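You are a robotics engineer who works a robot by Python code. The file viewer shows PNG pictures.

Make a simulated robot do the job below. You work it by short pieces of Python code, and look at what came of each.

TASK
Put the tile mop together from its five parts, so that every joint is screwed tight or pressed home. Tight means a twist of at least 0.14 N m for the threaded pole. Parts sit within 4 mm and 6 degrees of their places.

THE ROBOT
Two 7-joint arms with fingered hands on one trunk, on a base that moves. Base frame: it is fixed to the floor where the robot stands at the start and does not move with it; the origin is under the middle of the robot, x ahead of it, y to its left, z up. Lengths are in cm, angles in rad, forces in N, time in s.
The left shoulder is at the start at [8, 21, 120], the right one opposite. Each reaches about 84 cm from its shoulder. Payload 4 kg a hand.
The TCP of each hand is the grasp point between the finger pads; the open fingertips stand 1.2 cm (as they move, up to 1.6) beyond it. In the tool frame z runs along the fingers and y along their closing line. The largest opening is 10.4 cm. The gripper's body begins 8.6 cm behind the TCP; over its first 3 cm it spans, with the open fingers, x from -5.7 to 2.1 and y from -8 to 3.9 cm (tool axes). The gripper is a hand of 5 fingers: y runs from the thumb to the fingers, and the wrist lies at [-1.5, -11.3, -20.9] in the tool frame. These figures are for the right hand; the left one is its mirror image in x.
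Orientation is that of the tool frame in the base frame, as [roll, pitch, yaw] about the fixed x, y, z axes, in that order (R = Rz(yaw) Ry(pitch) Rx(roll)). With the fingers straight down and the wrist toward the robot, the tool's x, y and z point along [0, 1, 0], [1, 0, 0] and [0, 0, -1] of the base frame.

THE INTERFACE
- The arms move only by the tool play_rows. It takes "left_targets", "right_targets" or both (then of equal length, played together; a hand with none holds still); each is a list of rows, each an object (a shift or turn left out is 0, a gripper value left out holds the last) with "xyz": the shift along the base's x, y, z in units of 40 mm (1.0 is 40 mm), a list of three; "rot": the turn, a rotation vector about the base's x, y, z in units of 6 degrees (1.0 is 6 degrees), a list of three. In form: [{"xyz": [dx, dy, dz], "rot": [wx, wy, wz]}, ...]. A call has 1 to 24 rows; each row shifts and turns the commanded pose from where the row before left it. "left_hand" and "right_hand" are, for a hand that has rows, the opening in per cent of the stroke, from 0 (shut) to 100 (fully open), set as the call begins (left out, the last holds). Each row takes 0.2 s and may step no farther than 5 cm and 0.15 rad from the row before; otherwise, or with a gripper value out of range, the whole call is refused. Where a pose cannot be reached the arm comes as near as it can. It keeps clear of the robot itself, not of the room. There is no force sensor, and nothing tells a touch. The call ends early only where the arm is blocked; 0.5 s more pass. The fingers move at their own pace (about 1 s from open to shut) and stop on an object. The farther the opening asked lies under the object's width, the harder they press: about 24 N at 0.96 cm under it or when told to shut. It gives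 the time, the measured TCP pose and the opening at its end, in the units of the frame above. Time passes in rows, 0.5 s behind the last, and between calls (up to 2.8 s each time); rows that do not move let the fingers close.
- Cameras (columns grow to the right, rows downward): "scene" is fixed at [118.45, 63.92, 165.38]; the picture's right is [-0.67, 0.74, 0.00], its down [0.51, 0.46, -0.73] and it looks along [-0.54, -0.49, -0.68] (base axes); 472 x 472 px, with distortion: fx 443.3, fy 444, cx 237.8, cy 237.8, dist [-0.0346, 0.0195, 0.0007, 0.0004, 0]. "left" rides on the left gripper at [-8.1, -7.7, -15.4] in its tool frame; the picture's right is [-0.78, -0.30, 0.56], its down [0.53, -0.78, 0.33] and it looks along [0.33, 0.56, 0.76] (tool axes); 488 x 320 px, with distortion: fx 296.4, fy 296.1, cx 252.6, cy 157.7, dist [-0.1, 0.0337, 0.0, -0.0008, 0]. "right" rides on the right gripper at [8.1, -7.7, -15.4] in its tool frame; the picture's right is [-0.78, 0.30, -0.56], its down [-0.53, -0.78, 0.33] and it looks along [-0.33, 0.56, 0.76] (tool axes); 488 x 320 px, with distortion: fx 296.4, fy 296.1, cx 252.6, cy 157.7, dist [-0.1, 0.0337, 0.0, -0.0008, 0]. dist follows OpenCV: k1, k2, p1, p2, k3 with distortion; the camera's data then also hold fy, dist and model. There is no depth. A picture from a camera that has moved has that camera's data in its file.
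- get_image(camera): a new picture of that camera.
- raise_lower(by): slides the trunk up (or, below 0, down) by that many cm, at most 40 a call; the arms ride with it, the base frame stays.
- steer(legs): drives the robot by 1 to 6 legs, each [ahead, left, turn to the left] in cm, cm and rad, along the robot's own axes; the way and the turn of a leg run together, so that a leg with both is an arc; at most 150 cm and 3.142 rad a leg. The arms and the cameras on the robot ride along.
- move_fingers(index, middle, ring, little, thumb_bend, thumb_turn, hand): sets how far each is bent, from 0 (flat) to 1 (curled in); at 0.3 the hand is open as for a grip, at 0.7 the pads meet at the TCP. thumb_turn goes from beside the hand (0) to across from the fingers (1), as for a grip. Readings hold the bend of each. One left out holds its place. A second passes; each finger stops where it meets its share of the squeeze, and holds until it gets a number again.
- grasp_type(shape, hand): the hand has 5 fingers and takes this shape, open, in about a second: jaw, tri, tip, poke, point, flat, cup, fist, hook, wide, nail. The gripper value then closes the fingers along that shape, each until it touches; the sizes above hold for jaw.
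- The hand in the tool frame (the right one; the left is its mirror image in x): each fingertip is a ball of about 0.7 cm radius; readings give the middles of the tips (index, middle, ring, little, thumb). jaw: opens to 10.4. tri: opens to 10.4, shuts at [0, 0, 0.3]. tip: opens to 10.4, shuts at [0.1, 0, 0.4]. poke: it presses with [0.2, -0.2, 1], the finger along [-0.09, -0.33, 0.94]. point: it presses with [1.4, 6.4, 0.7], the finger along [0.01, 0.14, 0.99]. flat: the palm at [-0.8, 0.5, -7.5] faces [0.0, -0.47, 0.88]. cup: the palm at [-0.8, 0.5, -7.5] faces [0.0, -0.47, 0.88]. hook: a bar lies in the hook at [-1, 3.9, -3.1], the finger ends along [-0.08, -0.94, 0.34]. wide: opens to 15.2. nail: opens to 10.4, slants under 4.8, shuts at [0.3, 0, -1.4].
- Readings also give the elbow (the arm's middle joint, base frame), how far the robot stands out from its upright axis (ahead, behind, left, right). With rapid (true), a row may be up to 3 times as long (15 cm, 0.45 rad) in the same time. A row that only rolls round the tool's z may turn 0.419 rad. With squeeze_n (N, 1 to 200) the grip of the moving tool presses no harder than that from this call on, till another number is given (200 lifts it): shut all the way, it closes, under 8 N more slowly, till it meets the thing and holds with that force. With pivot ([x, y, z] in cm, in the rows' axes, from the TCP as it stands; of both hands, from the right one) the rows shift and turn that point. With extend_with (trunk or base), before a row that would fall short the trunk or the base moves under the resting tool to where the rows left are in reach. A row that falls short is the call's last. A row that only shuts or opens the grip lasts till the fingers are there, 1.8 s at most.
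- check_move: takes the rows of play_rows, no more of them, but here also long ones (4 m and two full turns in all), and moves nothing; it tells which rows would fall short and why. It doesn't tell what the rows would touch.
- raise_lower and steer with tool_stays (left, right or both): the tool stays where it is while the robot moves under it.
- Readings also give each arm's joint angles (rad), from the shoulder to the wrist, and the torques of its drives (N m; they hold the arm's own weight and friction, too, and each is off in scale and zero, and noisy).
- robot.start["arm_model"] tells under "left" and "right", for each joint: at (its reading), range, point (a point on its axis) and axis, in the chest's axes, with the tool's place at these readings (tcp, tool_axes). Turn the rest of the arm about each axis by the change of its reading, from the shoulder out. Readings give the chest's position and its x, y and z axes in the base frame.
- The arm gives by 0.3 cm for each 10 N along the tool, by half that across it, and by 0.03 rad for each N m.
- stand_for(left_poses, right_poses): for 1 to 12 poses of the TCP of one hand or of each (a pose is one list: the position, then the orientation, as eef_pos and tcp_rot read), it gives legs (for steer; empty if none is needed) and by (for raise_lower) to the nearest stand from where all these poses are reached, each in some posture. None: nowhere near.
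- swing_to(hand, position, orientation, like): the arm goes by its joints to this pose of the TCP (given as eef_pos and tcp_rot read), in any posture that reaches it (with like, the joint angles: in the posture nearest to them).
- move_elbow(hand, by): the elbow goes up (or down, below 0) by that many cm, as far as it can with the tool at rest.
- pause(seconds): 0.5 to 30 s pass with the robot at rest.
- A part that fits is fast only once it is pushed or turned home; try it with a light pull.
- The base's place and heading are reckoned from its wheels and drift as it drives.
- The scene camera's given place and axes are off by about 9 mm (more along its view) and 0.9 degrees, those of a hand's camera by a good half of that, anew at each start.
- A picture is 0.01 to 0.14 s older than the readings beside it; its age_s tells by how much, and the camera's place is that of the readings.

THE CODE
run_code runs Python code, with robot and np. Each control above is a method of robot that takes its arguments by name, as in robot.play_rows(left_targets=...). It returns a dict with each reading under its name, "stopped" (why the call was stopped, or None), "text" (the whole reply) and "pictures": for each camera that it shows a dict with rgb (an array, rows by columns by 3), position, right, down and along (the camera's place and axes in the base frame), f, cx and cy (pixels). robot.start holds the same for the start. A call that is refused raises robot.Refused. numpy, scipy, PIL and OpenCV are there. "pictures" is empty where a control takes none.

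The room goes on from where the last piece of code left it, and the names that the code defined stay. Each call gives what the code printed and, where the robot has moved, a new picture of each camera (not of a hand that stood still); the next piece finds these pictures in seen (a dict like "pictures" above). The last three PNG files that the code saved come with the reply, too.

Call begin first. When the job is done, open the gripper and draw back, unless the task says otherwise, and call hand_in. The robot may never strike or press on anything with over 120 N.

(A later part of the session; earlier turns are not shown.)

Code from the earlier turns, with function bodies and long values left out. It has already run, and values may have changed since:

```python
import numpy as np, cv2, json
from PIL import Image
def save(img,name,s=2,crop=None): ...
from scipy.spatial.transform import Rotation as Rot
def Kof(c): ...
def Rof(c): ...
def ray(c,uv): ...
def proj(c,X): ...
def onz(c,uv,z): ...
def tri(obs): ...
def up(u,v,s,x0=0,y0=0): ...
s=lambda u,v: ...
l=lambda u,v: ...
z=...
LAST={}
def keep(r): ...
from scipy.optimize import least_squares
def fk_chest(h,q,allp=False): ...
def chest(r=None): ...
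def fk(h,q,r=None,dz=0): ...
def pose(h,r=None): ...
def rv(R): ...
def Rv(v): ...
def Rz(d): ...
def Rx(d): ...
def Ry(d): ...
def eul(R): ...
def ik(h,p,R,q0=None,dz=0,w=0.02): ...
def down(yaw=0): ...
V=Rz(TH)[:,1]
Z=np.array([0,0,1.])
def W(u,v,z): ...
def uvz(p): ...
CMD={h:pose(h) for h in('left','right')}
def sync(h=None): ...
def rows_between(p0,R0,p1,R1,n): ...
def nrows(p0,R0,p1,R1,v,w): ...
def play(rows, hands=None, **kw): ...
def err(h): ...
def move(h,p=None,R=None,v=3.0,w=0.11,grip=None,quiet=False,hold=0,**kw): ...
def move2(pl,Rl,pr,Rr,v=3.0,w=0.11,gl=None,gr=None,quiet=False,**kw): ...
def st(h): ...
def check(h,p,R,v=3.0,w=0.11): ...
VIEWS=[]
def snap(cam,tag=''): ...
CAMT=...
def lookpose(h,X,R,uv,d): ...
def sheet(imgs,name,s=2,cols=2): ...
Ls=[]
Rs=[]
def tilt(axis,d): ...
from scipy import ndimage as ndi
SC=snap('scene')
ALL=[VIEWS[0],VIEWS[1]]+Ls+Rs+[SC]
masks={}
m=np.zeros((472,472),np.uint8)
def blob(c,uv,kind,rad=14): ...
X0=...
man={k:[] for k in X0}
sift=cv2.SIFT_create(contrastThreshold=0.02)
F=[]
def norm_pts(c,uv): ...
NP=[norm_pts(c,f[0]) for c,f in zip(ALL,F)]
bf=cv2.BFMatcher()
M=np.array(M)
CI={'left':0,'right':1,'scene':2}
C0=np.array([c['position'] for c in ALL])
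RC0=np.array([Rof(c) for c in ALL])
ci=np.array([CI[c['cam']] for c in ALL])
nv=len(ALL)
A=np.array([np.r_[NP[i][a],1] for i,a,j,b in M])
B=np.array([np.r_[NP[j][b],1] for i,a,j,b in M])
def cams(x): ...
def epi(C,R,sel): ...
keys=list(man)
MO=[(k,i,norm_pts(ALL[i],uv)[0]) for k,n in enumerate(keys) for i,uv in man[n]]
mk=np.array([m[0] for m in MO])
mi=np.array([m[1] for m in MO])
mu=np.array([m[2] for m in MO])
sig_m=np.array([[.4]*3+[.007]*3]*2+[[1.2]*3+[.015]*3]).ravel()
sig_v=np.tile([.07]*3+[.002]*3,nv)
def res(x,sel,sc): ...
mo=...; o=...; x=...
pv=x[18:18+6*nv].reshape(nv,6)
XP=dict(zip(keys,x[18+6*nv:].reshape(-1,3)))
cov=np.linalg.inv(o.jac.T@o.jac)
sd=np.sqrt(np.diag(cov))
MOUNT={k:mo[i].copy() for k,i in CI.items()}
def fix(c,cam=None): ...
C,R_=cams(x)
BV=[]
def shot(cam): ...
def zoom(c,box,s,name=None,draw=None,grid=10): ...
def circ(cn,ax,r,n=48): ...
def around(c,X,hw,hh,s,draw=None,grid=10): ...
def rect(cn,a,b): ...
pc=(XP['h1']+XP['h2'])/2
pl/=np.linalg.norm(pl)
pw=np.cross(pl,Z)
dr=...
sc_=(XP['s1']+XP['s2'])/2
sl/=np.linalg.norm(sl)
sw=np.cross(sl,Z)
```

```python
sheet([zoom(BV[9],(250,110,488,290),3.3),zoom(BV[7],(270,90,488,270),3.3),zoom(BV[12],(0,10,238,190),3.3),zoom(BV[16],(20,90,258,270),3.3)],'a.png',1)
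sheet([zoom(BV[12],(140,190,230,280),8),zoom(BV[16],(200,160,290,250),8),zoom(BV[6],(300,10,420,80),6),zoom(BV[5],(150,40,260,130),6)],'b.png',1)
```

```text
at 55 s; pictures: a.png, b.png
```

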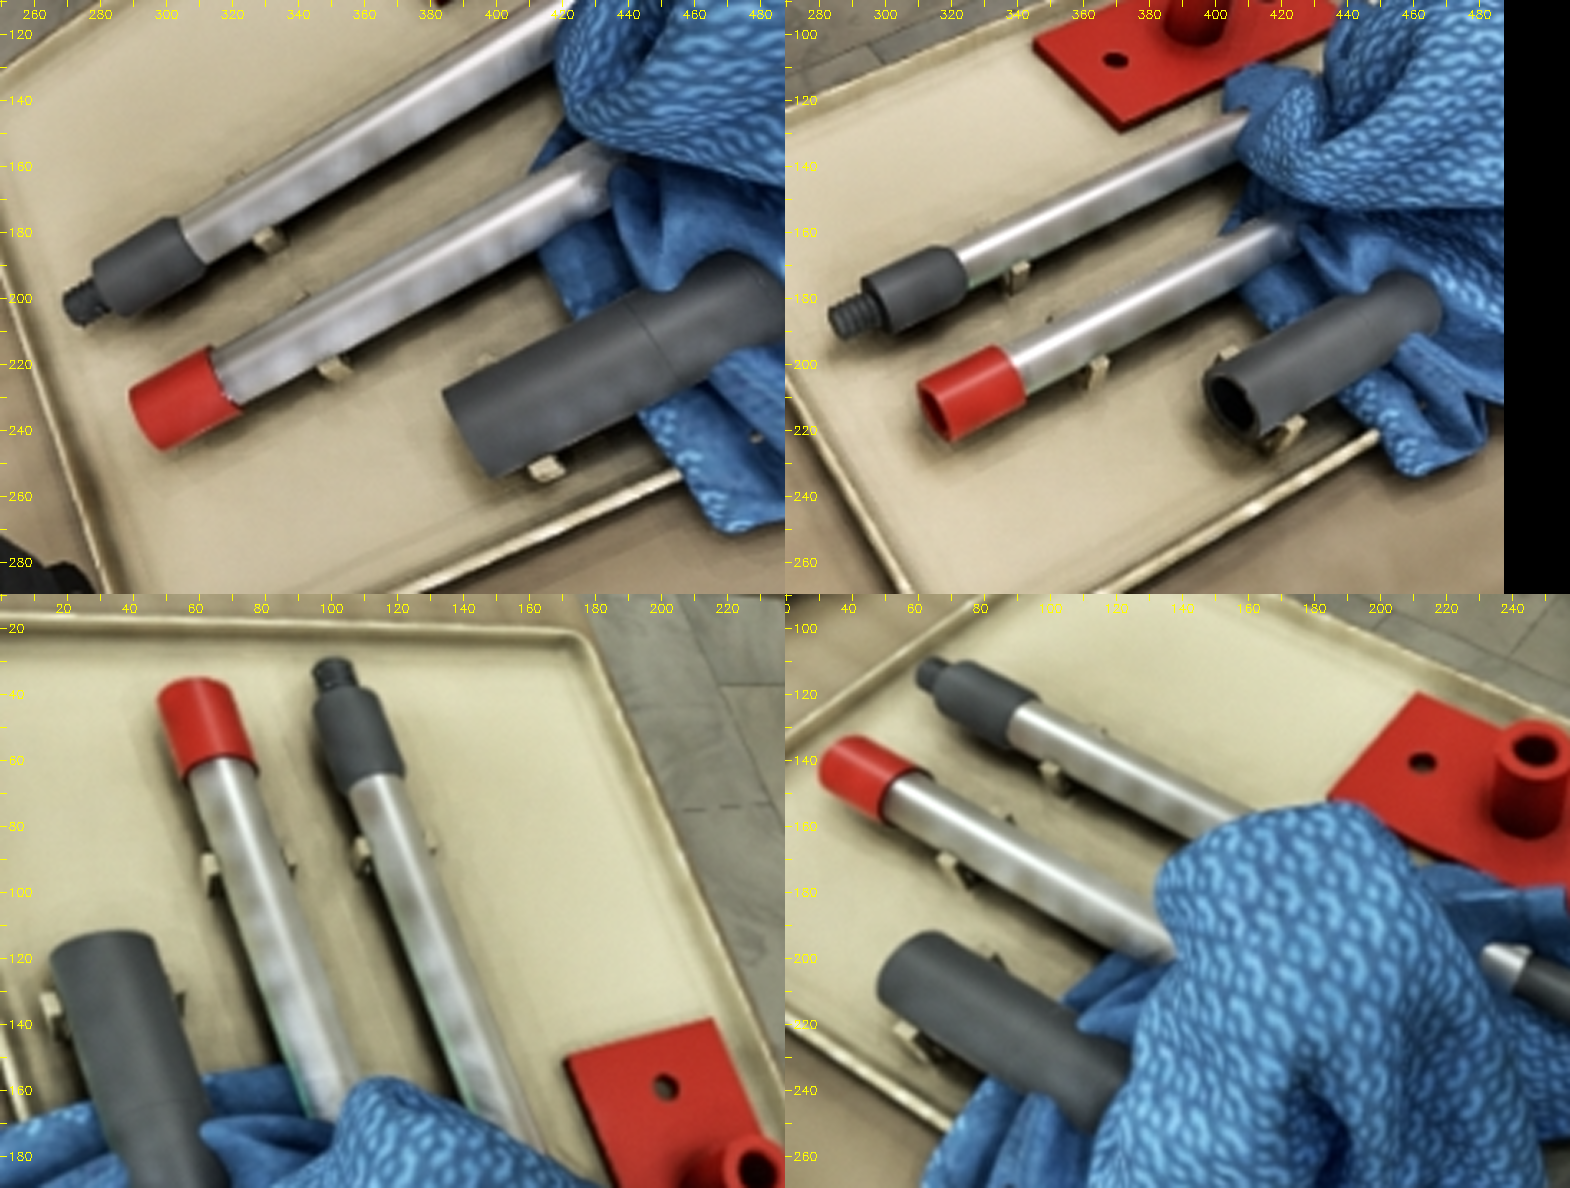

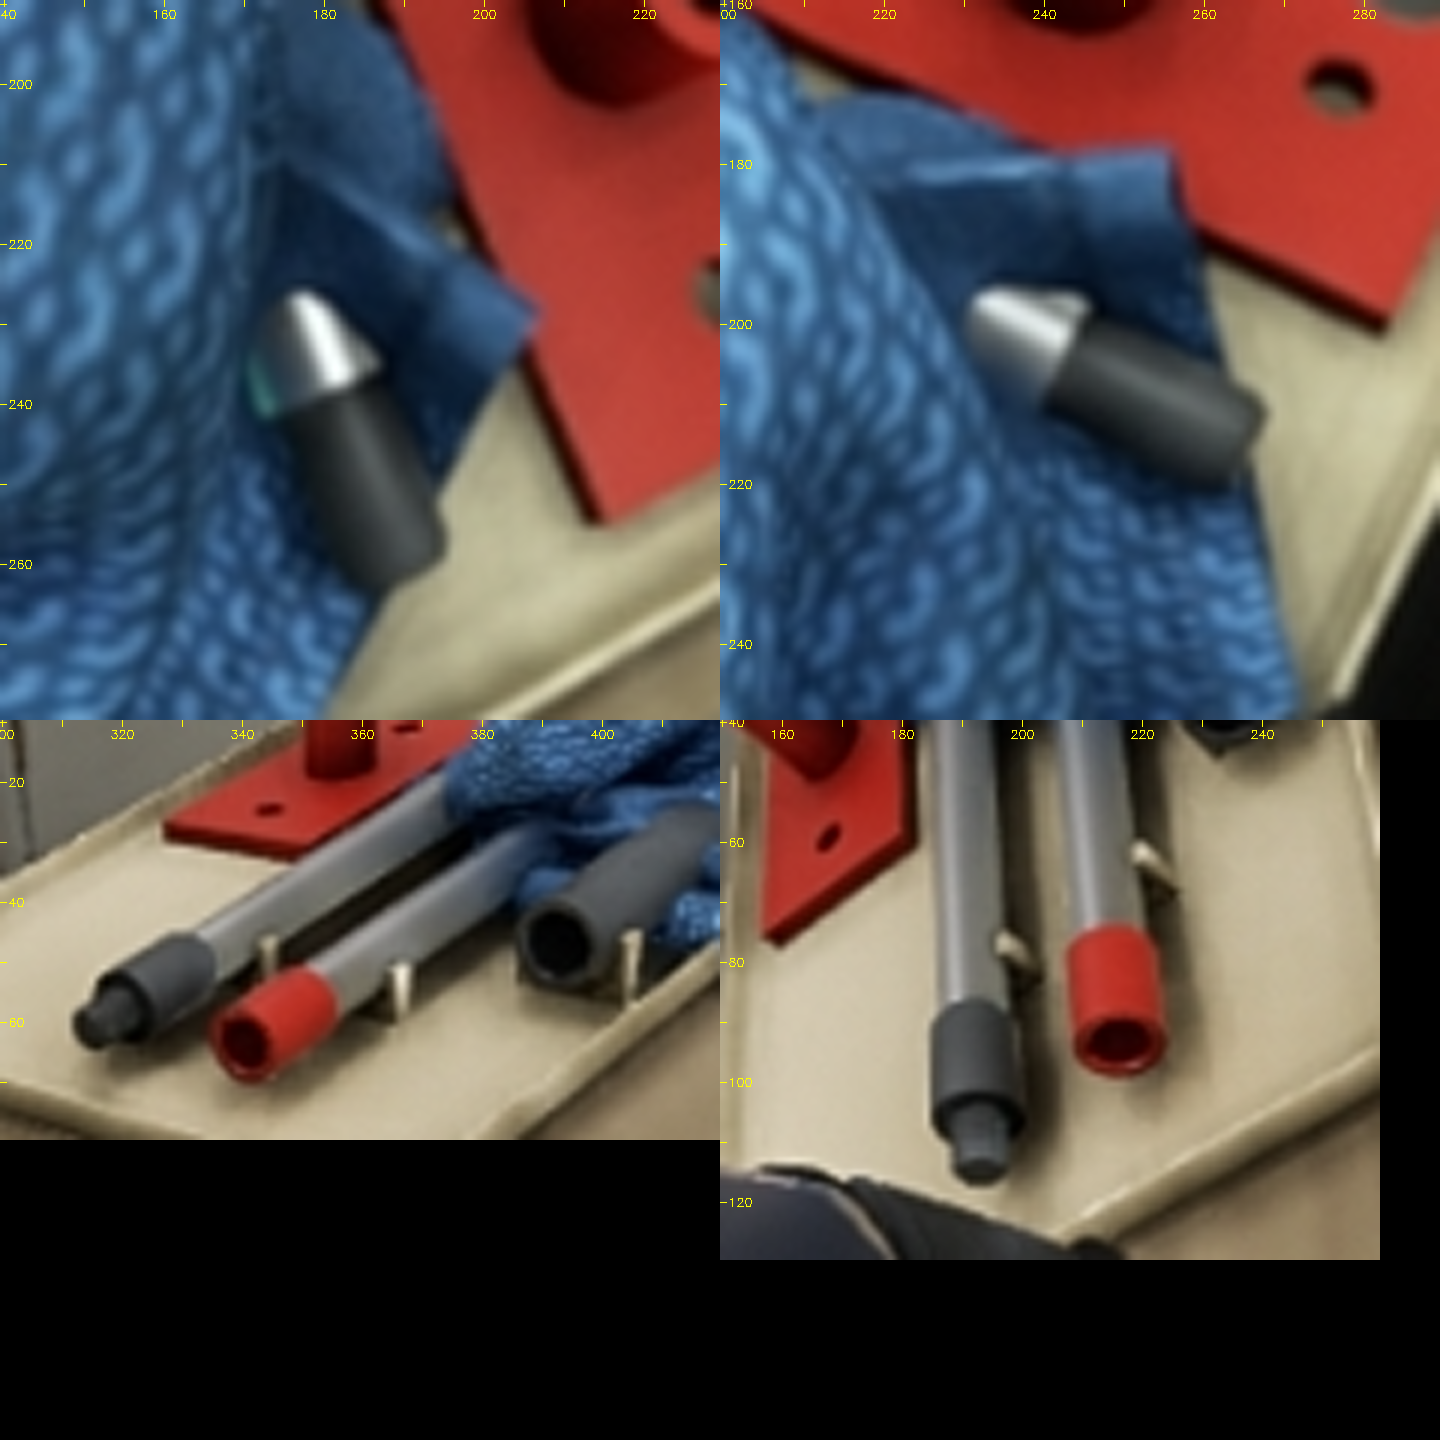

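```python
a=lambda u,v:(BV[9],up(u,v,3.3,250,110)); b=lambda u,v:(BV[7],up(u-785,v,3.3,270,90)); c_=lambda u,v:(BV[12],up(u,v-594,3.3,0,10)); d_=lambda u,v:(BV[16],up(u-785,v-594,3.3,20,90))
e=lambda u,v:(BV[6],up(u,v-720,6,300,10)); f_=lambda u,v:(BV[5],up(u-720,v-720,6,150,40))
g=lambda u,v:(BV[12],up(u,v,8,140,190)); h_=lambda u,v:(BV[16],up(u-720,v,8,200,160))
T1,e1=tri([a(72,308),b(839,324),e(92,1030),f_(981,1166)]); print('thread tip',T1,e1)
S1,e1=tri([g(415,565),h_(1245,448)]); print('spigot tip',S1,e1)
S1b,e1=tri([g(325,400),h_(1065,350)]); print('spigot base',S1b,e1)
T2,e1=tri([a(146,424),b(936,415),e(246,1048),f_(1119,1043)]); print('red mouth',T2,e1)
T2b,e1=tri([a(226,378),c_(222,773),d_(903,799)]); print('red end',T2b,e1)
T3,e1=tri([a(469,435),b(1232,403),e(556,942)]); print('grip mouth',T3,e1)
T3b,e1=tri([a(660,335),b(1385,325),c_(140,1110)]); print('grip seam',T3b,e1)
ax1=(S1-T1);print(np.linalg.norm(ax1),np.degrees(np.arctan2(-ax1[1],-ax1[0])));ax1/=np.linalg.norm(ax1)
def cyl(c,p,ax,s0,s1,r):
    a0,a1=p+ax*s0,p+ax*s1; out=[circ(a0,ax,r),circ(a1,ax,r)]
    w=c['position']-a0; w=w-ax*(w@ax); dd=np.linalg.norm(w); w/=dd; n=np.cross(ax,w); k=r/dd
    for sg in(1,-1):
        o=r*(w*k+sg*n*np.sqrt(1-k*k)); out.append(np.linspace(a0+o,a1+o,12))
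    return out
def model(c,p,ax,segs): return sum([cyl(c,p,ax,*s) for s in segs],[])
M1=[(0,1.8,.8),(1.8,5.8,1.4),(5.8,29,1.1),(29,32,.85)]
M2=[(0,3.5,1.35),(3.5,22,1.1)]
M3=[(0,7,1.5),(7,12,1.5)]
axh=ax1.copy(); axh[2]=0
sheet([zoom(BV[i],bx,3.3,draw=model(BV[i],T1,ax1,M1)+model(BV[i],T2,axh,M2)+model(BV[i],T3,axh,M3)) for i,bx in ((9,(250,110,488,290)),(7,(270,90,488,270)),(12,(0,10,238,270)),(16,(20,90,280,270)))],'a.png',1)
```

```text
thread tip [85.67 31.55 88.23] [0.15, 0.05, 0.07, 0.05]
spigot tip [90.86 -0.86 87.91] [0.07, 0.07]
spigot base [89.53  1.91 89.64] [0.03, 0.03]
red mouth [80.25 29.51 88.31] [0.06, 0.11, 0.09, 0.09]
red end [80.92 26.08 88.28] [0.02, 0.1, 0.1]
grip mouth [76.54 18.72 88.69] [0.05, 0.01, 0.07]
grip seam [76.95 12.52 90.51] [0.29, 0.28, 0.02]
32.819625093307764 99.10235935169163
at 55 s; pictures: a.png
```

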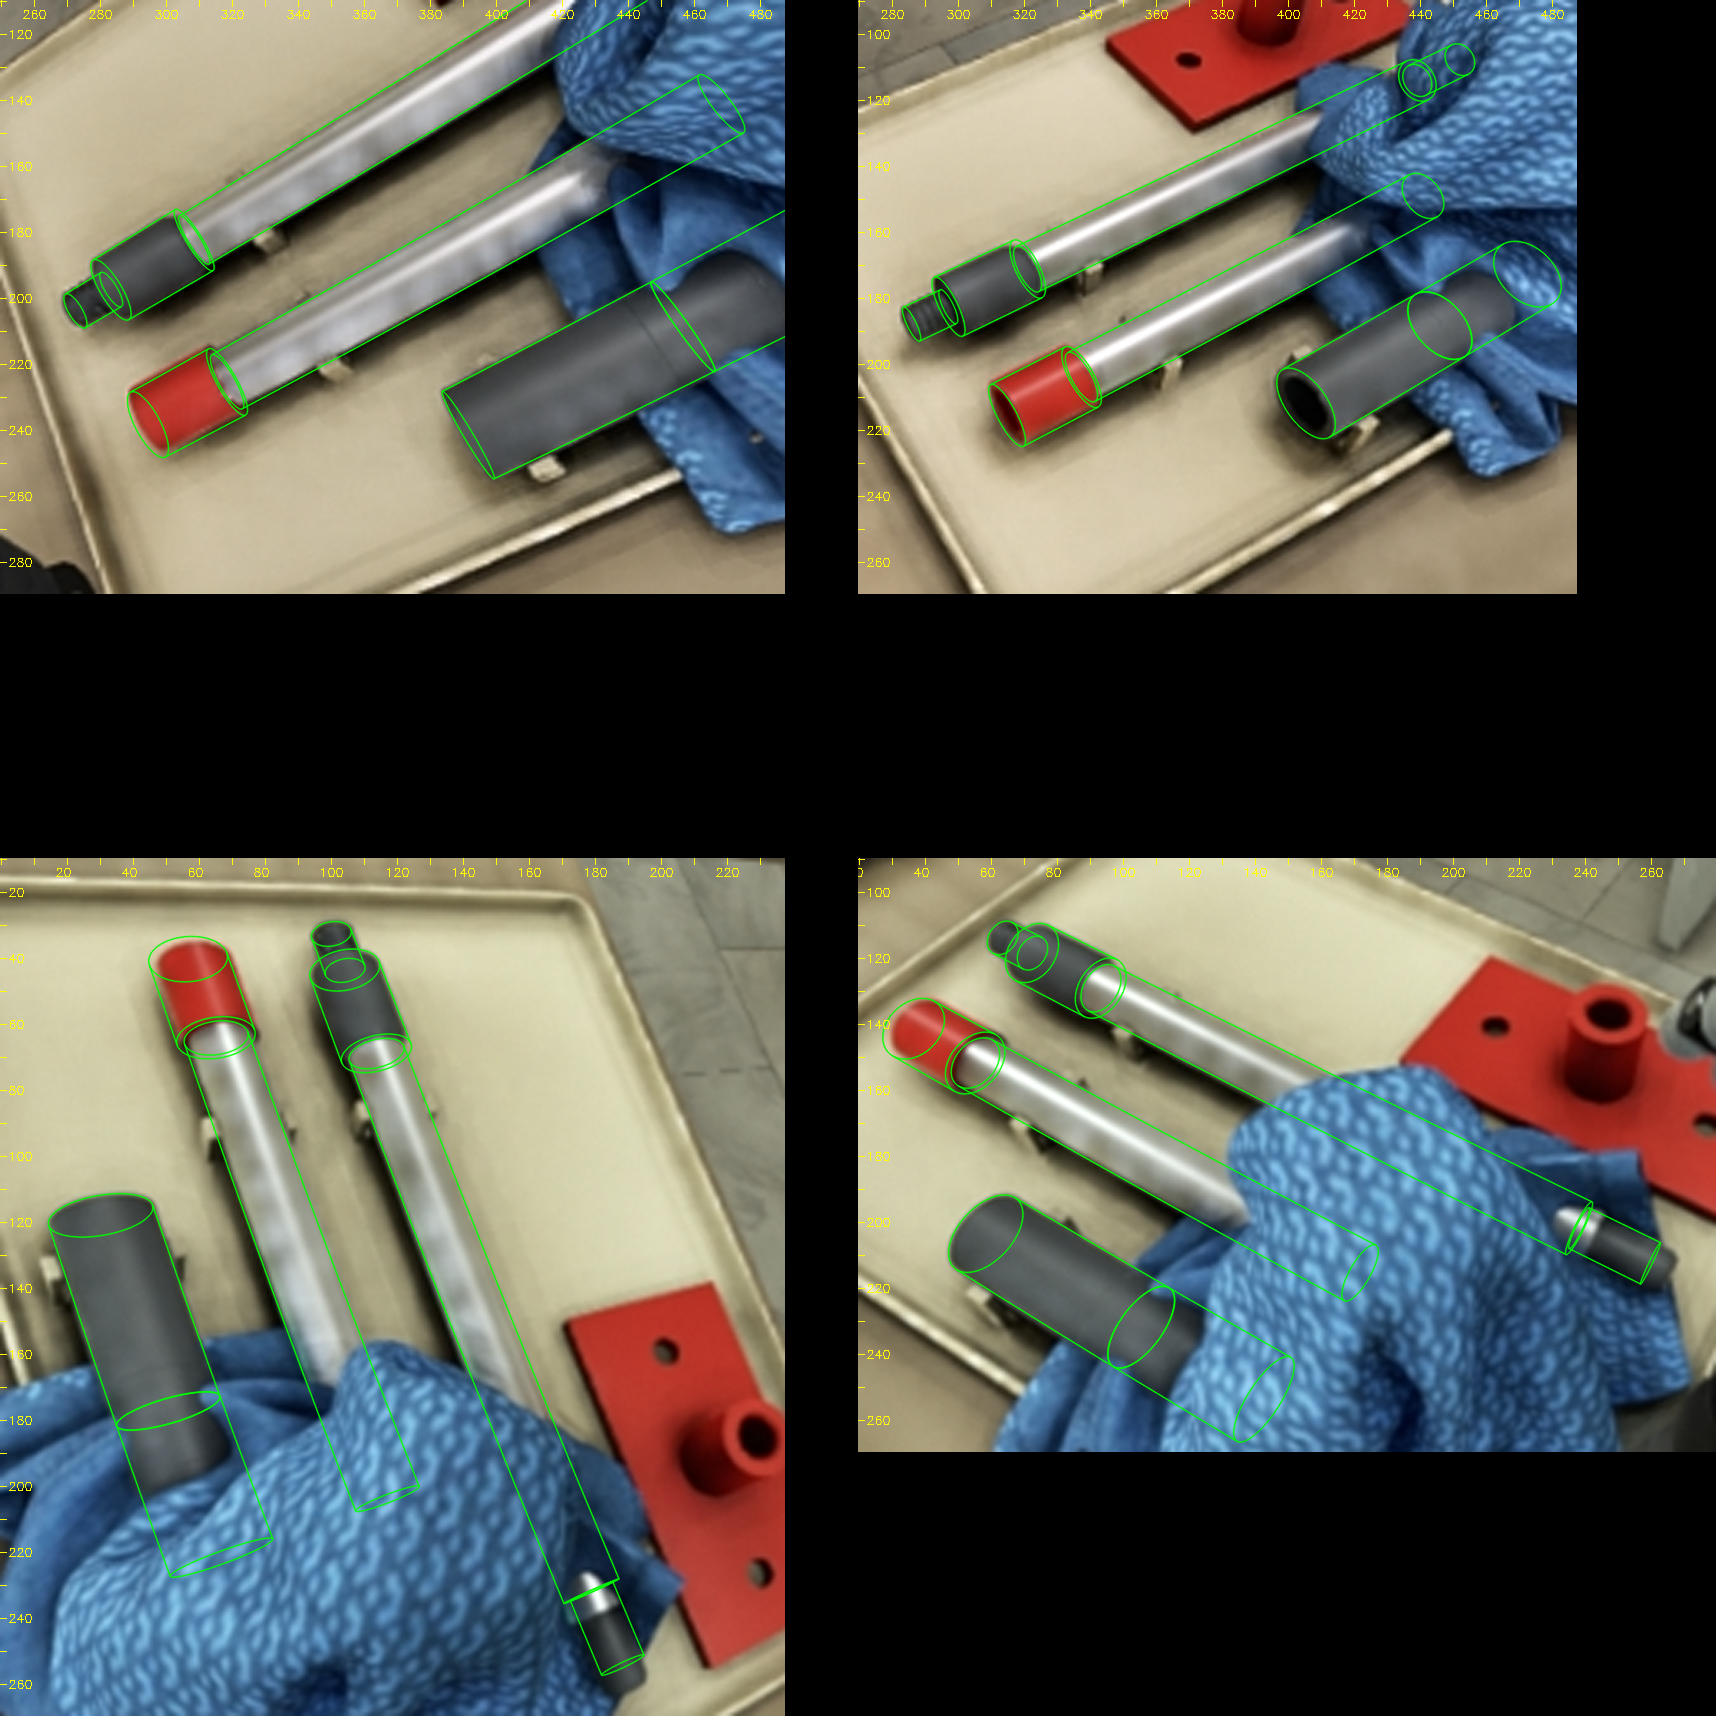

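```python
C,R_=cams(x); ee=epi(C,R_,np.ones(len(M),bool)); pts=[]
for k in np.nonzero(np.abs(ee)<0.7)[0]:
    i,aa,j,bb=M[k]
    if np.linalg.norm(C[i]-C[j])<8: continue
    X,e_=tri([(BV[i],F[i][0][aa]),(BV[j],F[j][0][bb])]); u,v=F[i][0][aa]; col=BV[i]['rgb'][int(v),int(u)].astype(int)
    pts.append(np.r_[uvz(X),col])
pts=np.array(pts); cl=pts[(pts[:,5]>pts[:,3]+25)&(pts[:,2]>84)&(pts[:,2]<105)&(abs(pts[:,0]-85)<20)&(abs(pts[:,1]+8)<20)]
print(len(cl)); print('    v:',np.arange(2,-20,-2))
for u in range(96,70,-2):
    print(u,[ (round(np.percentile(z,90),1) if len(z:=cl[(abs(cl[:,0]-u)<1)&(abs(cl[:,1]-v)<1),2])>1 else '  - ') for v in range(2,-20,-2)].__repr__().replace('np.float64',''))
tb=pts[(abs(pts[:,2]-86)<2)&(pts[:,0]>62)&(pts[:,0]<100)&(pts[:,1]>20)&(pts[:,3]>pts[:,5]+20)&(pts[:,3]>pts[:,4])]; print(len(tb),np.percentile(tb[:,2],[10,25,50,75,90]))
for dz in (0,-10):
  for nm,X in(('plate',[97.24,6.91,89.6]),('pad',[62.36,46.39,90])):
    for yw in (-30,0,30,60,90):
        q,e_=ik('right',np.array(X),down(yw),dz=dz); print(dz,nm,yw,q,round(e_,2),uvz(fk('right',q,dz=dz)[2][3]))
```

```text
1210
    v: [  2   0  -2  -4  -6  -8 -10 -12 -14 -16 -18]
96 ['  - ', '  - ', '  - ', '  - ', '  - ', '  - ', '  - ', '  - ', '  - ', '  - ', '  - ']
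94 ['  - ', '  - ', '  - ', '  - ', '  - ', '  - ', '  - ', '  - ', '  - ', '  - ', '  - ']
92 ['  - ', '  - ', '  - ', '  - ', '  - ', (87.5), '  - ', '  - ', '  - ', '  - ', '  - ']
90 ['  - ', '  - ', '  - ', '  - ', '  - ', '  - ', '  - ', (90.5), '  - ', '  - ', '  - ']
88 ['  - ', '  - ', '  - ', (91.8), '  - ', '  - ', '  - ', '  - ', (87.4), (87.4), '  - ']
86 ['  - ', '  - ', (91.3), (96.3), (98.0), (98.8), '  - ', '  - ', '  - ', '  - ', '  - ']
84 ['  - ', '  - ', (92.5), (98.1), (99.1), (99.2), (99.0), '  - ', '  - ', '  - ', '  - ']
82 ['  - ', (88.9), (91.4), (98.2), (99.0), (99.1), (99.0), (98.6), '  - ', (88.9), '  - ']
80 [(88.4), (89.0), (90.1), (95.0), (97.7), (98.6), (98.8), (97.4), (88.3), (88.0), '  - ']
78 ['  - ', '  - ', '  - ', (90.3), (95.2), (96.9), (97.2), '  - ', (87.3), '  - ', '  - ']
76 [(88.5), (88.7), (89.3), (90.3), (94.7), (94.9), (95.1), '  - ', '  - ', '  - ', '  - ']
74 [(88.2), (88.2), (88.8), (88.2), (91.1), (91.8), (91.4), '  - ', '  - ', '  - ', '  - ']
72 ['  - ', '  - ', '  - ', '  - ', '  - ', '  - ', '  - ', '  - ', '  - ', '  - ', '  - ']
26 [85.58 85.92 86.13 86.55 87.25]
0 plate -30 [-0.11  1.16 -0.05  0.16 -0.46 -0.84  0.89] 0.0 [ 57.18  -8.31 116.15]
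0 plate 0 [-0.05  1.06  0.21  0.34 -0.17 -0.75 -0.03] 0.0 [ 55.84  -9.51 113.67]
0 plate 30 [ 0.08  1.22  0.28  0.04  0.24 -0.77 -0.9 ] 0.73 [ 58.12 -12.75 117.87]
0 plate 60 [ 0.13  1.24 -0.02  0.04  0.7  -1.01 -1.45] 4.62 [ 58.07 -14.79 118.21]
0 plate 90 [ 0.13  1.26 -0.24  0.04  0.88 -1.25 -1.86] 8.98 [ 58.3  -15.39 118.97]
0 pad -30 [-1.06  1.23 -0.32  0.04 -0.35 -1.33  1.78] 1.13 [ 44.64  12.65 118.19]
0 pad 0 [-1.    0.92 -0.1   0.6  -0.51 -1.23  1.17] 0.0 [ 43.11   7.83 110.33]
0 pad 30 [-0.93  0.78 -0.01  0.85 -0.28 -1.04  0.48] 0.0 [ 42.38   4.55 107.22]
0 pad 60 [-0.85  0.79  0.08  0.83  0.12 -1.   -0.31] 0.0 [ 43.62   3.88 107.44]
0 pad 90 [-0.79  0.96  0.23  0.54  0.36 -1.12 -1.05] 0.0 [ 46.8    5.86 111.23]
-10 plate -30 [-0.13  1.15  0.06  0.51 -0.45 -1.14  0.69] 0.0 [ 56.93  -7.59 105.85]
-10 plate 0 [-0.08  1.1   0.21  0.62 -0.16 -1.06 -0.05] 0.0 [ 56.31  -8.8  104.52]
-10 plate 30 [ 0.03  1.24  0.32  0.36  0.13 -1.08 -0.77] 0.0 [ 58.38 -11.3  108.38]
-10 plate 60 [ 0.13  1.39  0.1   0.04  0.53 -1.18 -1.34] 2.74 [ 59.6  -14.77 112.73]
-10 plate 90 [ 0.14  1.41 -0.18  0.04  0.82 -1.4  -1.77] 7.29 [ 59.6  -15.55 113.18]
-10 pad -30 [-1.05  1.28 -0.14  0.26 -0.51 -1.58  1.62] 0.0 [ 44.84  13.21 109.66]
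-10 pad 0 [-0.99  1.   -0.1   0.81 -0.47 -1.47  1.03] 0.0 [ 43.98   8.88 102.02]
-10 pad 30 [-0.92  0.88 -0.03  1.03 -0.23 -1.31  0.41] 0.0 [43.88  6.09 99.25]
-10 pad 60 [-0.84  0.88  0.05  1.01  0.12 -1.27 -0.25] 0.0 [45.23  5.21 99.44]
-10 pad 90 [-0.79  1.02  0.16  0.76  0.36 -1.37 -0.9 ] 0.0 [ 47.79   6.45 102.71]
at 55 s; pictures: none, as the robot has not moved
```

```python
move('left',W(62,50,112),down(0))
r=keep(robot.grasp_type(shape='tri',hand='right')); print(r['right_fingertips'],r['right_bend'])
move('right',W(72,-14,112),down(0))
r=keep(robot.raise_lower(by=-5)); 
for h in CMD: CMD[h]=(CMD[h][0]+[0,0,-5],CMD[h][1]); st(h)
SO=XP['so'].copy(); SO[:2]=(SO[:2]+pc[:2])/2
RP=down(98.6-99.4)
move('right',W(88,-9,110),RP,grip=60)
move('right',np.r_[SO[:2],101]+RP@[0.2,0,0],RP,v=2); print(LAST['right_fingertips'],LAST['chest position'])
```

```text
left pos [ 53.1   59.28 112.18] uvz [ 62.07  49.81 112.18] err [ 0.1  -0.17  0.18] [-0.25  0.11 -0.34] w 10.37 q [ 1.81  1.7  -1.52  2.02  1.55 -0.93  0.26]
[[0.83, 5.78, 0.3], [-0.9, 5.91, 0.4], [-2.54, -0.65, -5.25], [-3.74, -0.95, -5.77], [0.08, -5.9, 0.22]] [0.31, 0.3, 0.93, 0.93, 0.3, 0.97]
right pos [ 73.43  -1.91 111.99] uvz [ 72.13 -13.88 111.99] err [ 0.11  0.14 -0.01] [-0.11  0.31 -0.11] w 10.22 q [-0.02  0.71  0.21  1.95 -0.03 -2.01 -0.2 ]
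left pos [ 53.14  59.21 106.94] uvz [ 62.1   49.74 106.94] err [ 0.14 -0.24 -0.06] [-0.25  0.11 -0.34] w 10.37 q [ 1.81  1.7  -1.53  2.02  1.55 -0.92  0.26]
right pos [ 73.25  -1.87 107.24] uvz [ 71.96 -13.81 107.24] err [-0.07  0.18  0.24] [-0.1   0.25 -0.11] w 10.22 q [-0.01  0.7   0.19  1.95 -0.02 -2.01 -0.19]
right pos [ 88.3    5.72 109.94] uvz [ 88.05  -8.78 109.94] err [ 0.01  0.23 -0.06] [-0.24  0.06  0.24] w 6.35 q [-0.08  1.07  0.11  1.26 -0.1  -1.68 -0.04]
right pos [ 97.29   7.34 101.17] uvz [ 97.18  -8.65 101.17] err [0.08 0.24 0.17] [-0.22 -0.06  0.12] w 6.35 q [-0.05  1.17  0.11  0.71 -0.1  -1.22 -0.01]
[[0.86, 3.89, 0.38], [-0.95, 3.86, 0.36], [-2.5, -0.69, -5.61], [-3.56, -0.8, -6.01], [0.05, -3.86, 0.32]] [20.96, 13.81, 125.19]
at 66 s; pictures: scene, right, left
```

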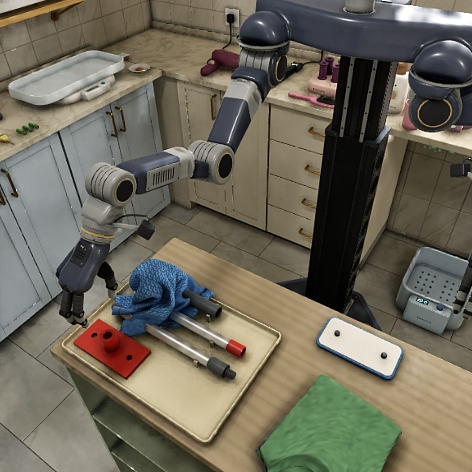

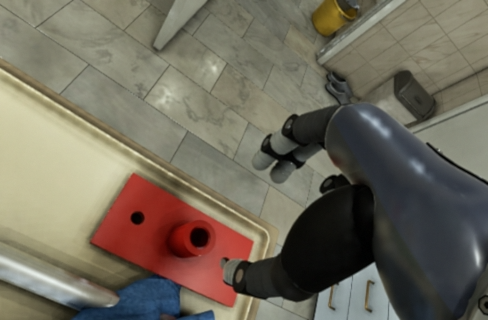

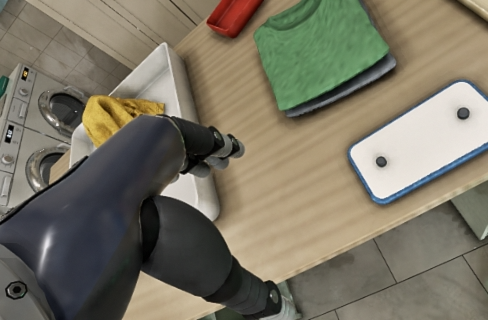

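```python
CMD['right']=(CMD['right'][0]+[.14,.1,.08],Rv(np.radians([-.15,.1,-.05]))@CMD['right'][1])
CMD['left']=(CMD['left'][0]+[.14,-.08,0],Rv(np.radians([-.1,.1,-.12]))@CMD['left'][1])
CAMN={'left':(np.array([-8.1,-7.7,-15.4]),CAMT['left'][1]),'right':(np.array([8.1,-7.7,-15.4]),CAMT['right'][1])}
for h in CAMN:
    vs=[c for c in VIEWS if c['cam']==h]
    ts=np.array([c['poses'][h][1].T@(c['position']-c['poses'][h][0]) for c in vs]); Rm=Rot.from_matrix([c['poses'][h][1].T@Rof(c) for c in vs])
    print(h,ts.mean(0),ts.std(0),np.degrees((Rm*Rm.mean().inv()).as_rotvec()).std(0))
    CAMN[h]=(ts.mean(0),Rm.mean().as_matrix())
def toolpose(c):
    # tool pose implied by the (uncorrected) camera record of a fixed view
    h=c['cam']; m=MOUNT[h]; Rn=Rof(c)@Rv(m[3:]).T; pn=c['position']-Rn@m[:3]; R=Rn@CAMN[h][1].T
    return pn-R@CAMN[h][0],R
def tipsdraw(c,h,pz=None):
    p,R=pz or (toolpose(c) if c['cam']==h else c['poses'][h]); out=[]
    for t in c['tips'][h]:
        X=p+R@t; out.append((circ(X,X-c['position'],.7),(255,0,255)))
    return out
c=shot('right'); print(toolpose(c)[0],CMD['right'][0],pose('right')[0])
dr=[circ(XP['so'],Z,1.6),circ(XP['so'],Z,0.85),rect(pc,pl*7.8,pw*3.85),circ(XP['h1'],Z,.55),circ(XP['h2'],Z,.55)]
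zoom(c,(80,110,340,320),5,'a.png',dr+tipsdraw(c,'right'))
```

```text
left [ -8.2   -7.67 -15.28] [0.07 0.06 0.08] [0.13 0.07 0.09]
right [  8.15  -7.7  -15.47] [0.1  0.06 0.11] [0.1  0.11 0.15]
[ 97.26   7.29 101.16] [ 97.35   7.2  101.08] [ 97.29   7.34 101.17]
at 66 s; pictures: a.png
```

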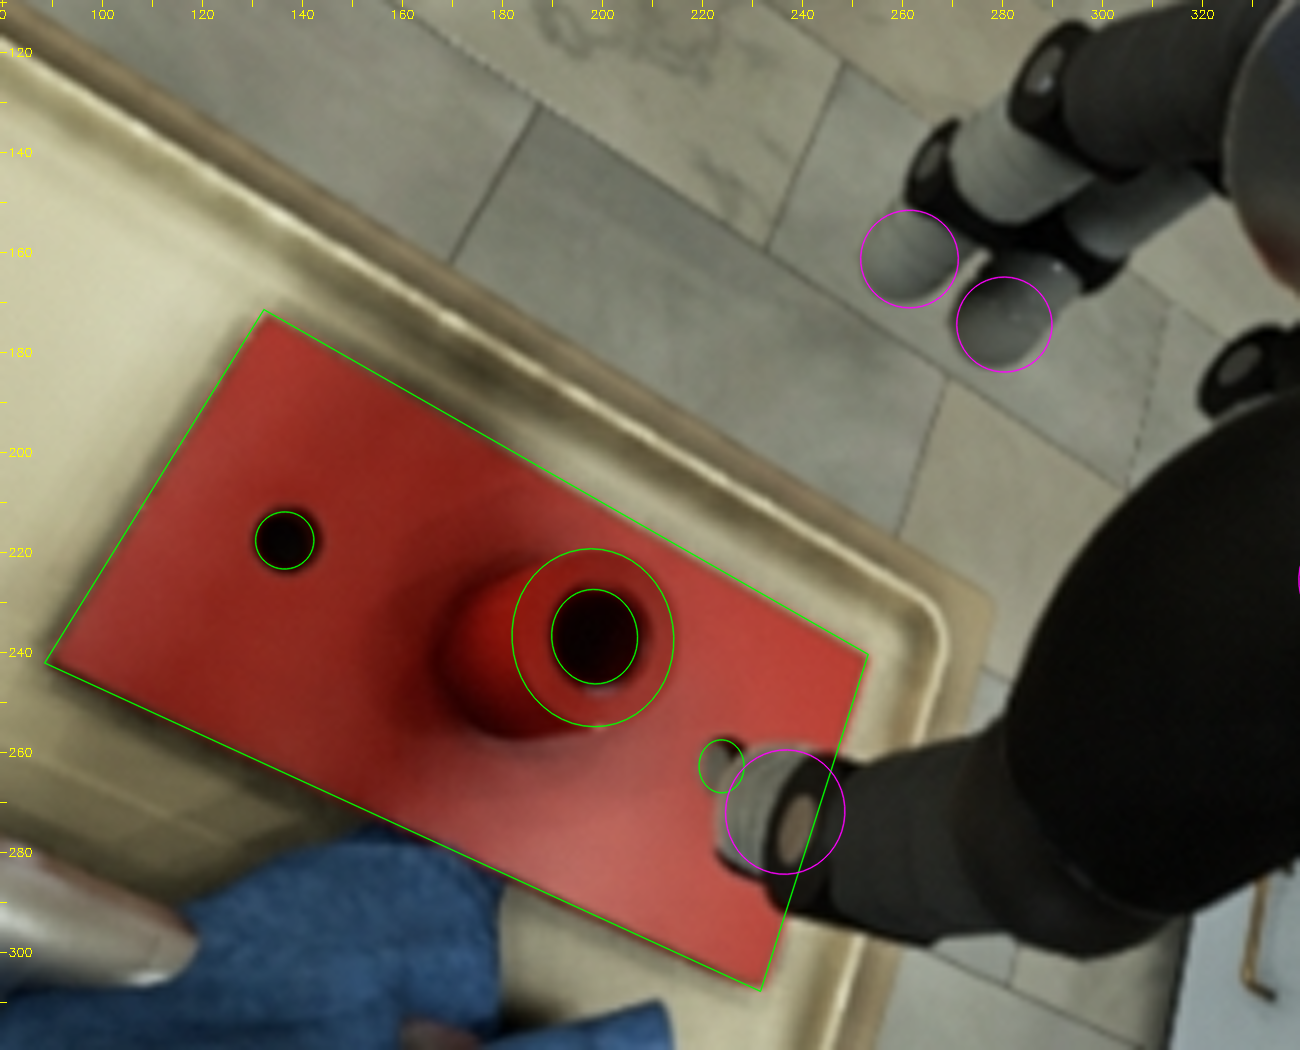

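```python
move('right',np.r_[SO[:2],94],RP,v=2,grip=52)
move('right',np.r_[SO[:2],89.7],RP,v=1)
c0=shot('right')
r=move('right',grip=0,hold=5,squeeze_n=20); print(r['right_fingertips'])
c1=shot('right')
move('right',CMD['right'][0]+[0,0,3],v=0.8)
c2=shot('right'); print(LAST['right_fingertips'])
sheet([zoom(c,(100,90,360,290),3,None,dr+tipsdraw(c,'right')) for c in (c0,c1,c2)],'a.png',1)
```

```text
right pos [97.19  6.91 93.84] uvz [97.01 -9.06 93.84] err [-0.05  0.   -0.16] [-0.15 -0.17  0.18] w 5.37 q [-0.04  1.06  0.11  0.65 -0.09 -1.06 -0.01]
right pos [97.03  6.96 89.58] uvz [96.86 -8.98 89.58] err [-0.21  0.05 -0.12] [-0.28 -0.08  0.18] w 5.37 q [-0.04  1.03  0.11  0.57 -0.09 -0.95 -0.01]
right pos [97.05  6.98 89.61] uvz [96.89 -8.96 89.61] err [-0.19  0.07 -0.09] [-0.28 -0.08  0.18] w 0.0 q [-0.04  1.03  0.11  0.57 -0.09 -0.95 -0.01]
[[0.87, -0.26, 0.23], [-1.06, -0.57, -0.27], [-2.56, -0.52, -6.5], [-3.68, -0.62, -6.98], [-0.06, 1.12, -0.4]]
right pos [96.99  6.93 92.63] uvz [96.82 -9.   92.63] err [-0.25  0.02 -0.07] [-0.26 -0.19  0.18] w 0.0 q [-0.04  1.05  0.11  0.64 -0.09 -1.03 -0.01]
[[0.89, -0.24, 0.21], [-1.07, -0.65, -0.19], [-2.49, -0.45, -6.59], [-3.73, -0.54, -7.09], [-0.01, 0.95, -0.47]]
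at 74 s; pictures: scene, right, a.png
```

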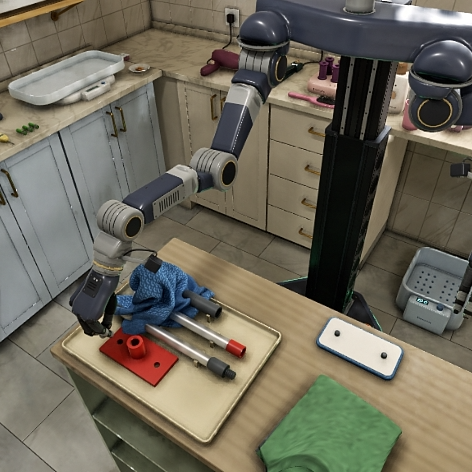

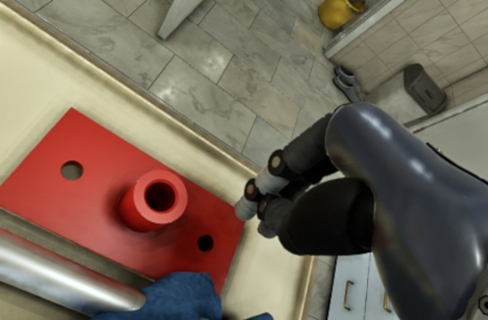

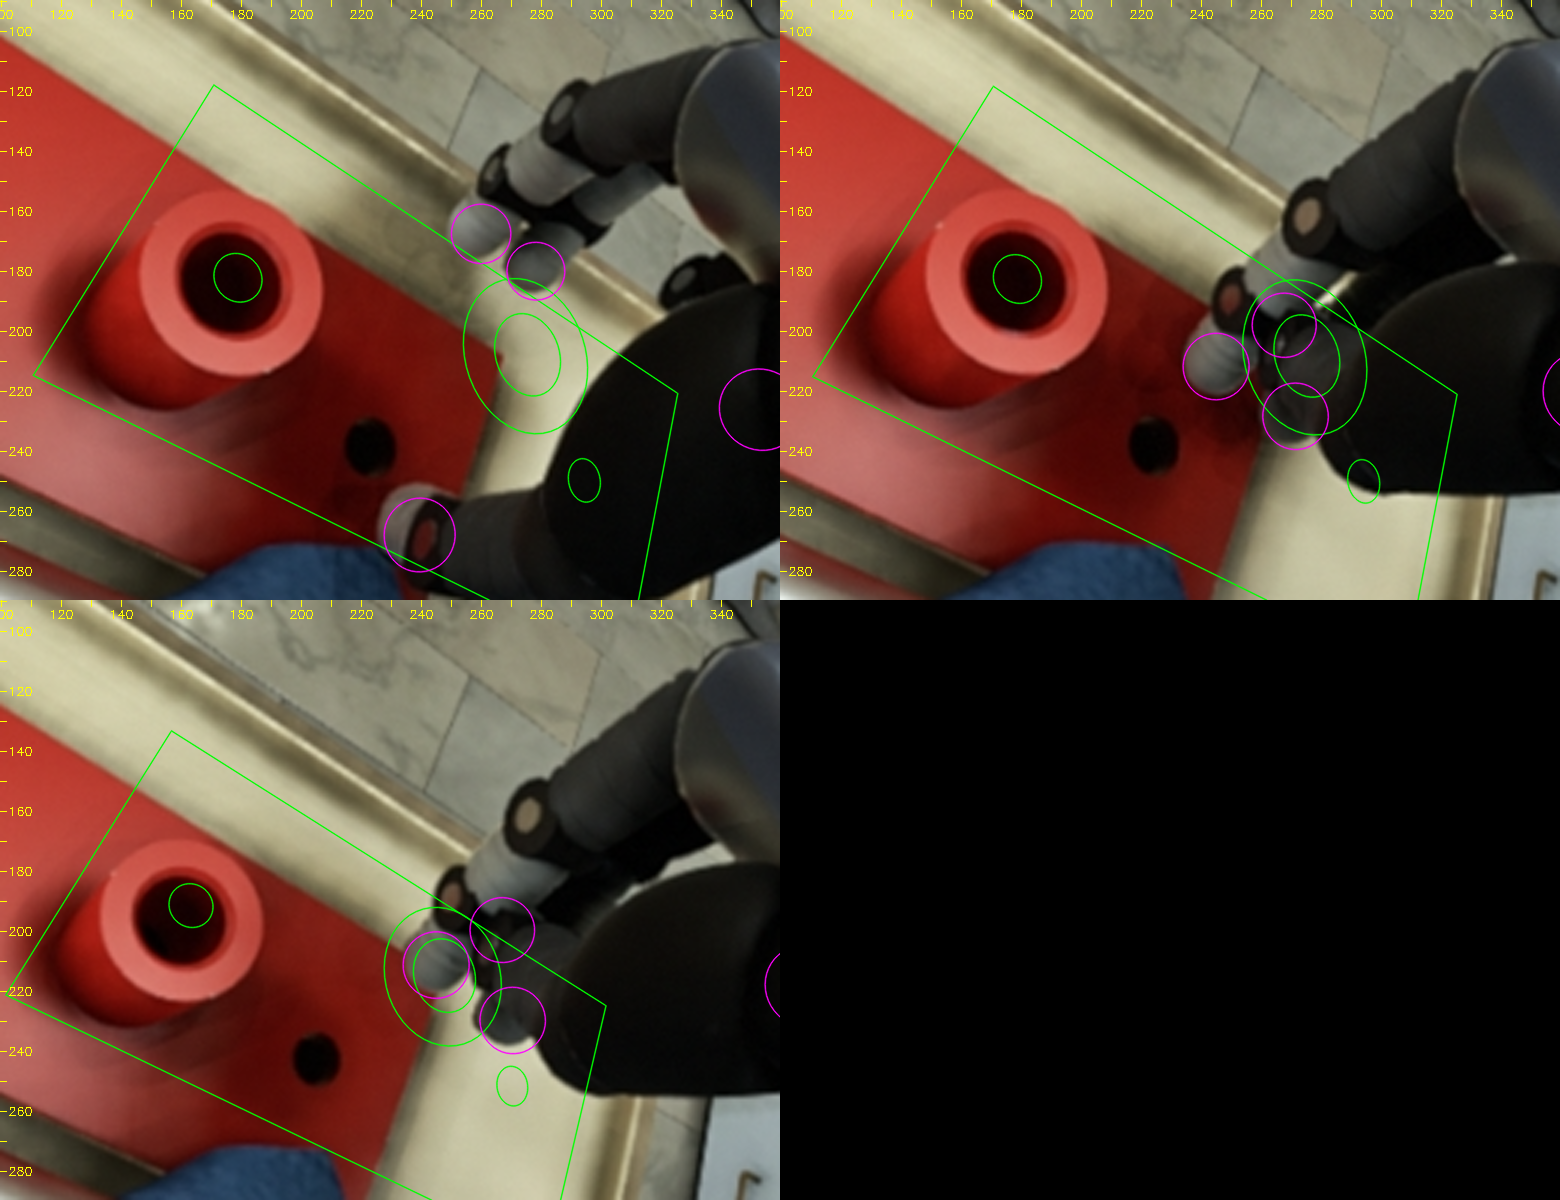

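```python
move('right',CMD['right'][0]+[0,0,7],v=1.5)
move('right',CMD['right'][0]+V*6,grip=55,v=1.5,hold=2)
c3=shot('right'); cs=shot('scene')
def holes(c,minA=25):
    img=c['rgb'].astype(float); S=3; w=cv2.resize(img,None,fx=S,fy=S,interpolation=cv2.INTER_CUBIC)
    red=(w[...,0]-np.maximum(w[...,1],w[...,2])>28)&(w[...,0]>1.45*w[...,1])
    lab,n=ndi.label(red); k=np.argmax(np.bincount(lab.ravel())[1:])+1; m=lab==k; f=ndi.binary_fill_holes(m)&~m
    lab,n=ndi.label(f); out=[]
    for k in range(1,n+1):
        ys,xs=np.nonzero(lab==k)
        if len(xs)>minA*S*S: out.append((np.array(up(xs.mean(),ys.mean(),S)),len(xs)/S/S))
    return out
for c in (c0,c2,c3):
    print([(uv,round(A_),onz(c,uv,87.27),onz(c,uv,91.17)) for uv,A_ in holes(c)])
sheet([zoom(SC|{} if False else fix(SC),(50,290,200,400),5),zoom(cs,(50,290,200,400),5),zoom(c3,(50,120,300,320),3)],'a.png',1)
```

```text
right pos [97.11  6.94 99.65] uvz [96.94 -9.01 99.65] err [-0.13  0.03 -0.05] [-0.28 -0.08  0.18] w 0.0 q [-0.04  1.13  0.1   0.72 -0.09 -1.2  -0.02]
right pos [96.26 13.01 99.7 ] uvz [97.09 -2.89 99.7 ] err [-0.    0.18 -0.  ] [-0.26 -0.19  0.18] w 5.78 q [-0.14  1.15  0.07  0.68 -0.14 -1.19  0.11]
[(array([ 73.43, 156.26]), 292, array([93.6 , 17.7 , 87.27]), array([92.36, 16.97, 91.17])), (array([173.09, 185.77]), 418, array([96.  , 12.2 , 87.27]), array([94.24, 12.68, 91.17])), (array([222.86, 238.87]), 240, array([95.2 ,  7.43, 87.27]), array([93.61,  8.95, 91.17]))]
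[(array([ 71.16, 170.86]), 229, array([93.65, 17.56, 87.27]), array([92.57, 16.94, 91.17])), (array([157.33, 197.96]), 324, array([95.78, 12.09, 87.27]), array([94.3 , 12.5 , 91.17])), (array([204.84, 242.67]), 177, array([95.25,  7.27, 87.27]), array([93.86,  8.58, 91.17]))]
[(array([129.8 , 230.17]), 101, array([93.59, 17.69, 87.27]), array([92.65, 18.06, 91.17])), (array([195.67, 251.5 ]), 216, array([95.54, 11.4 , 87.27]), array([94.33, 12.65, 91.17]))]
at 77 s; pictures: scene, right, a.png
```

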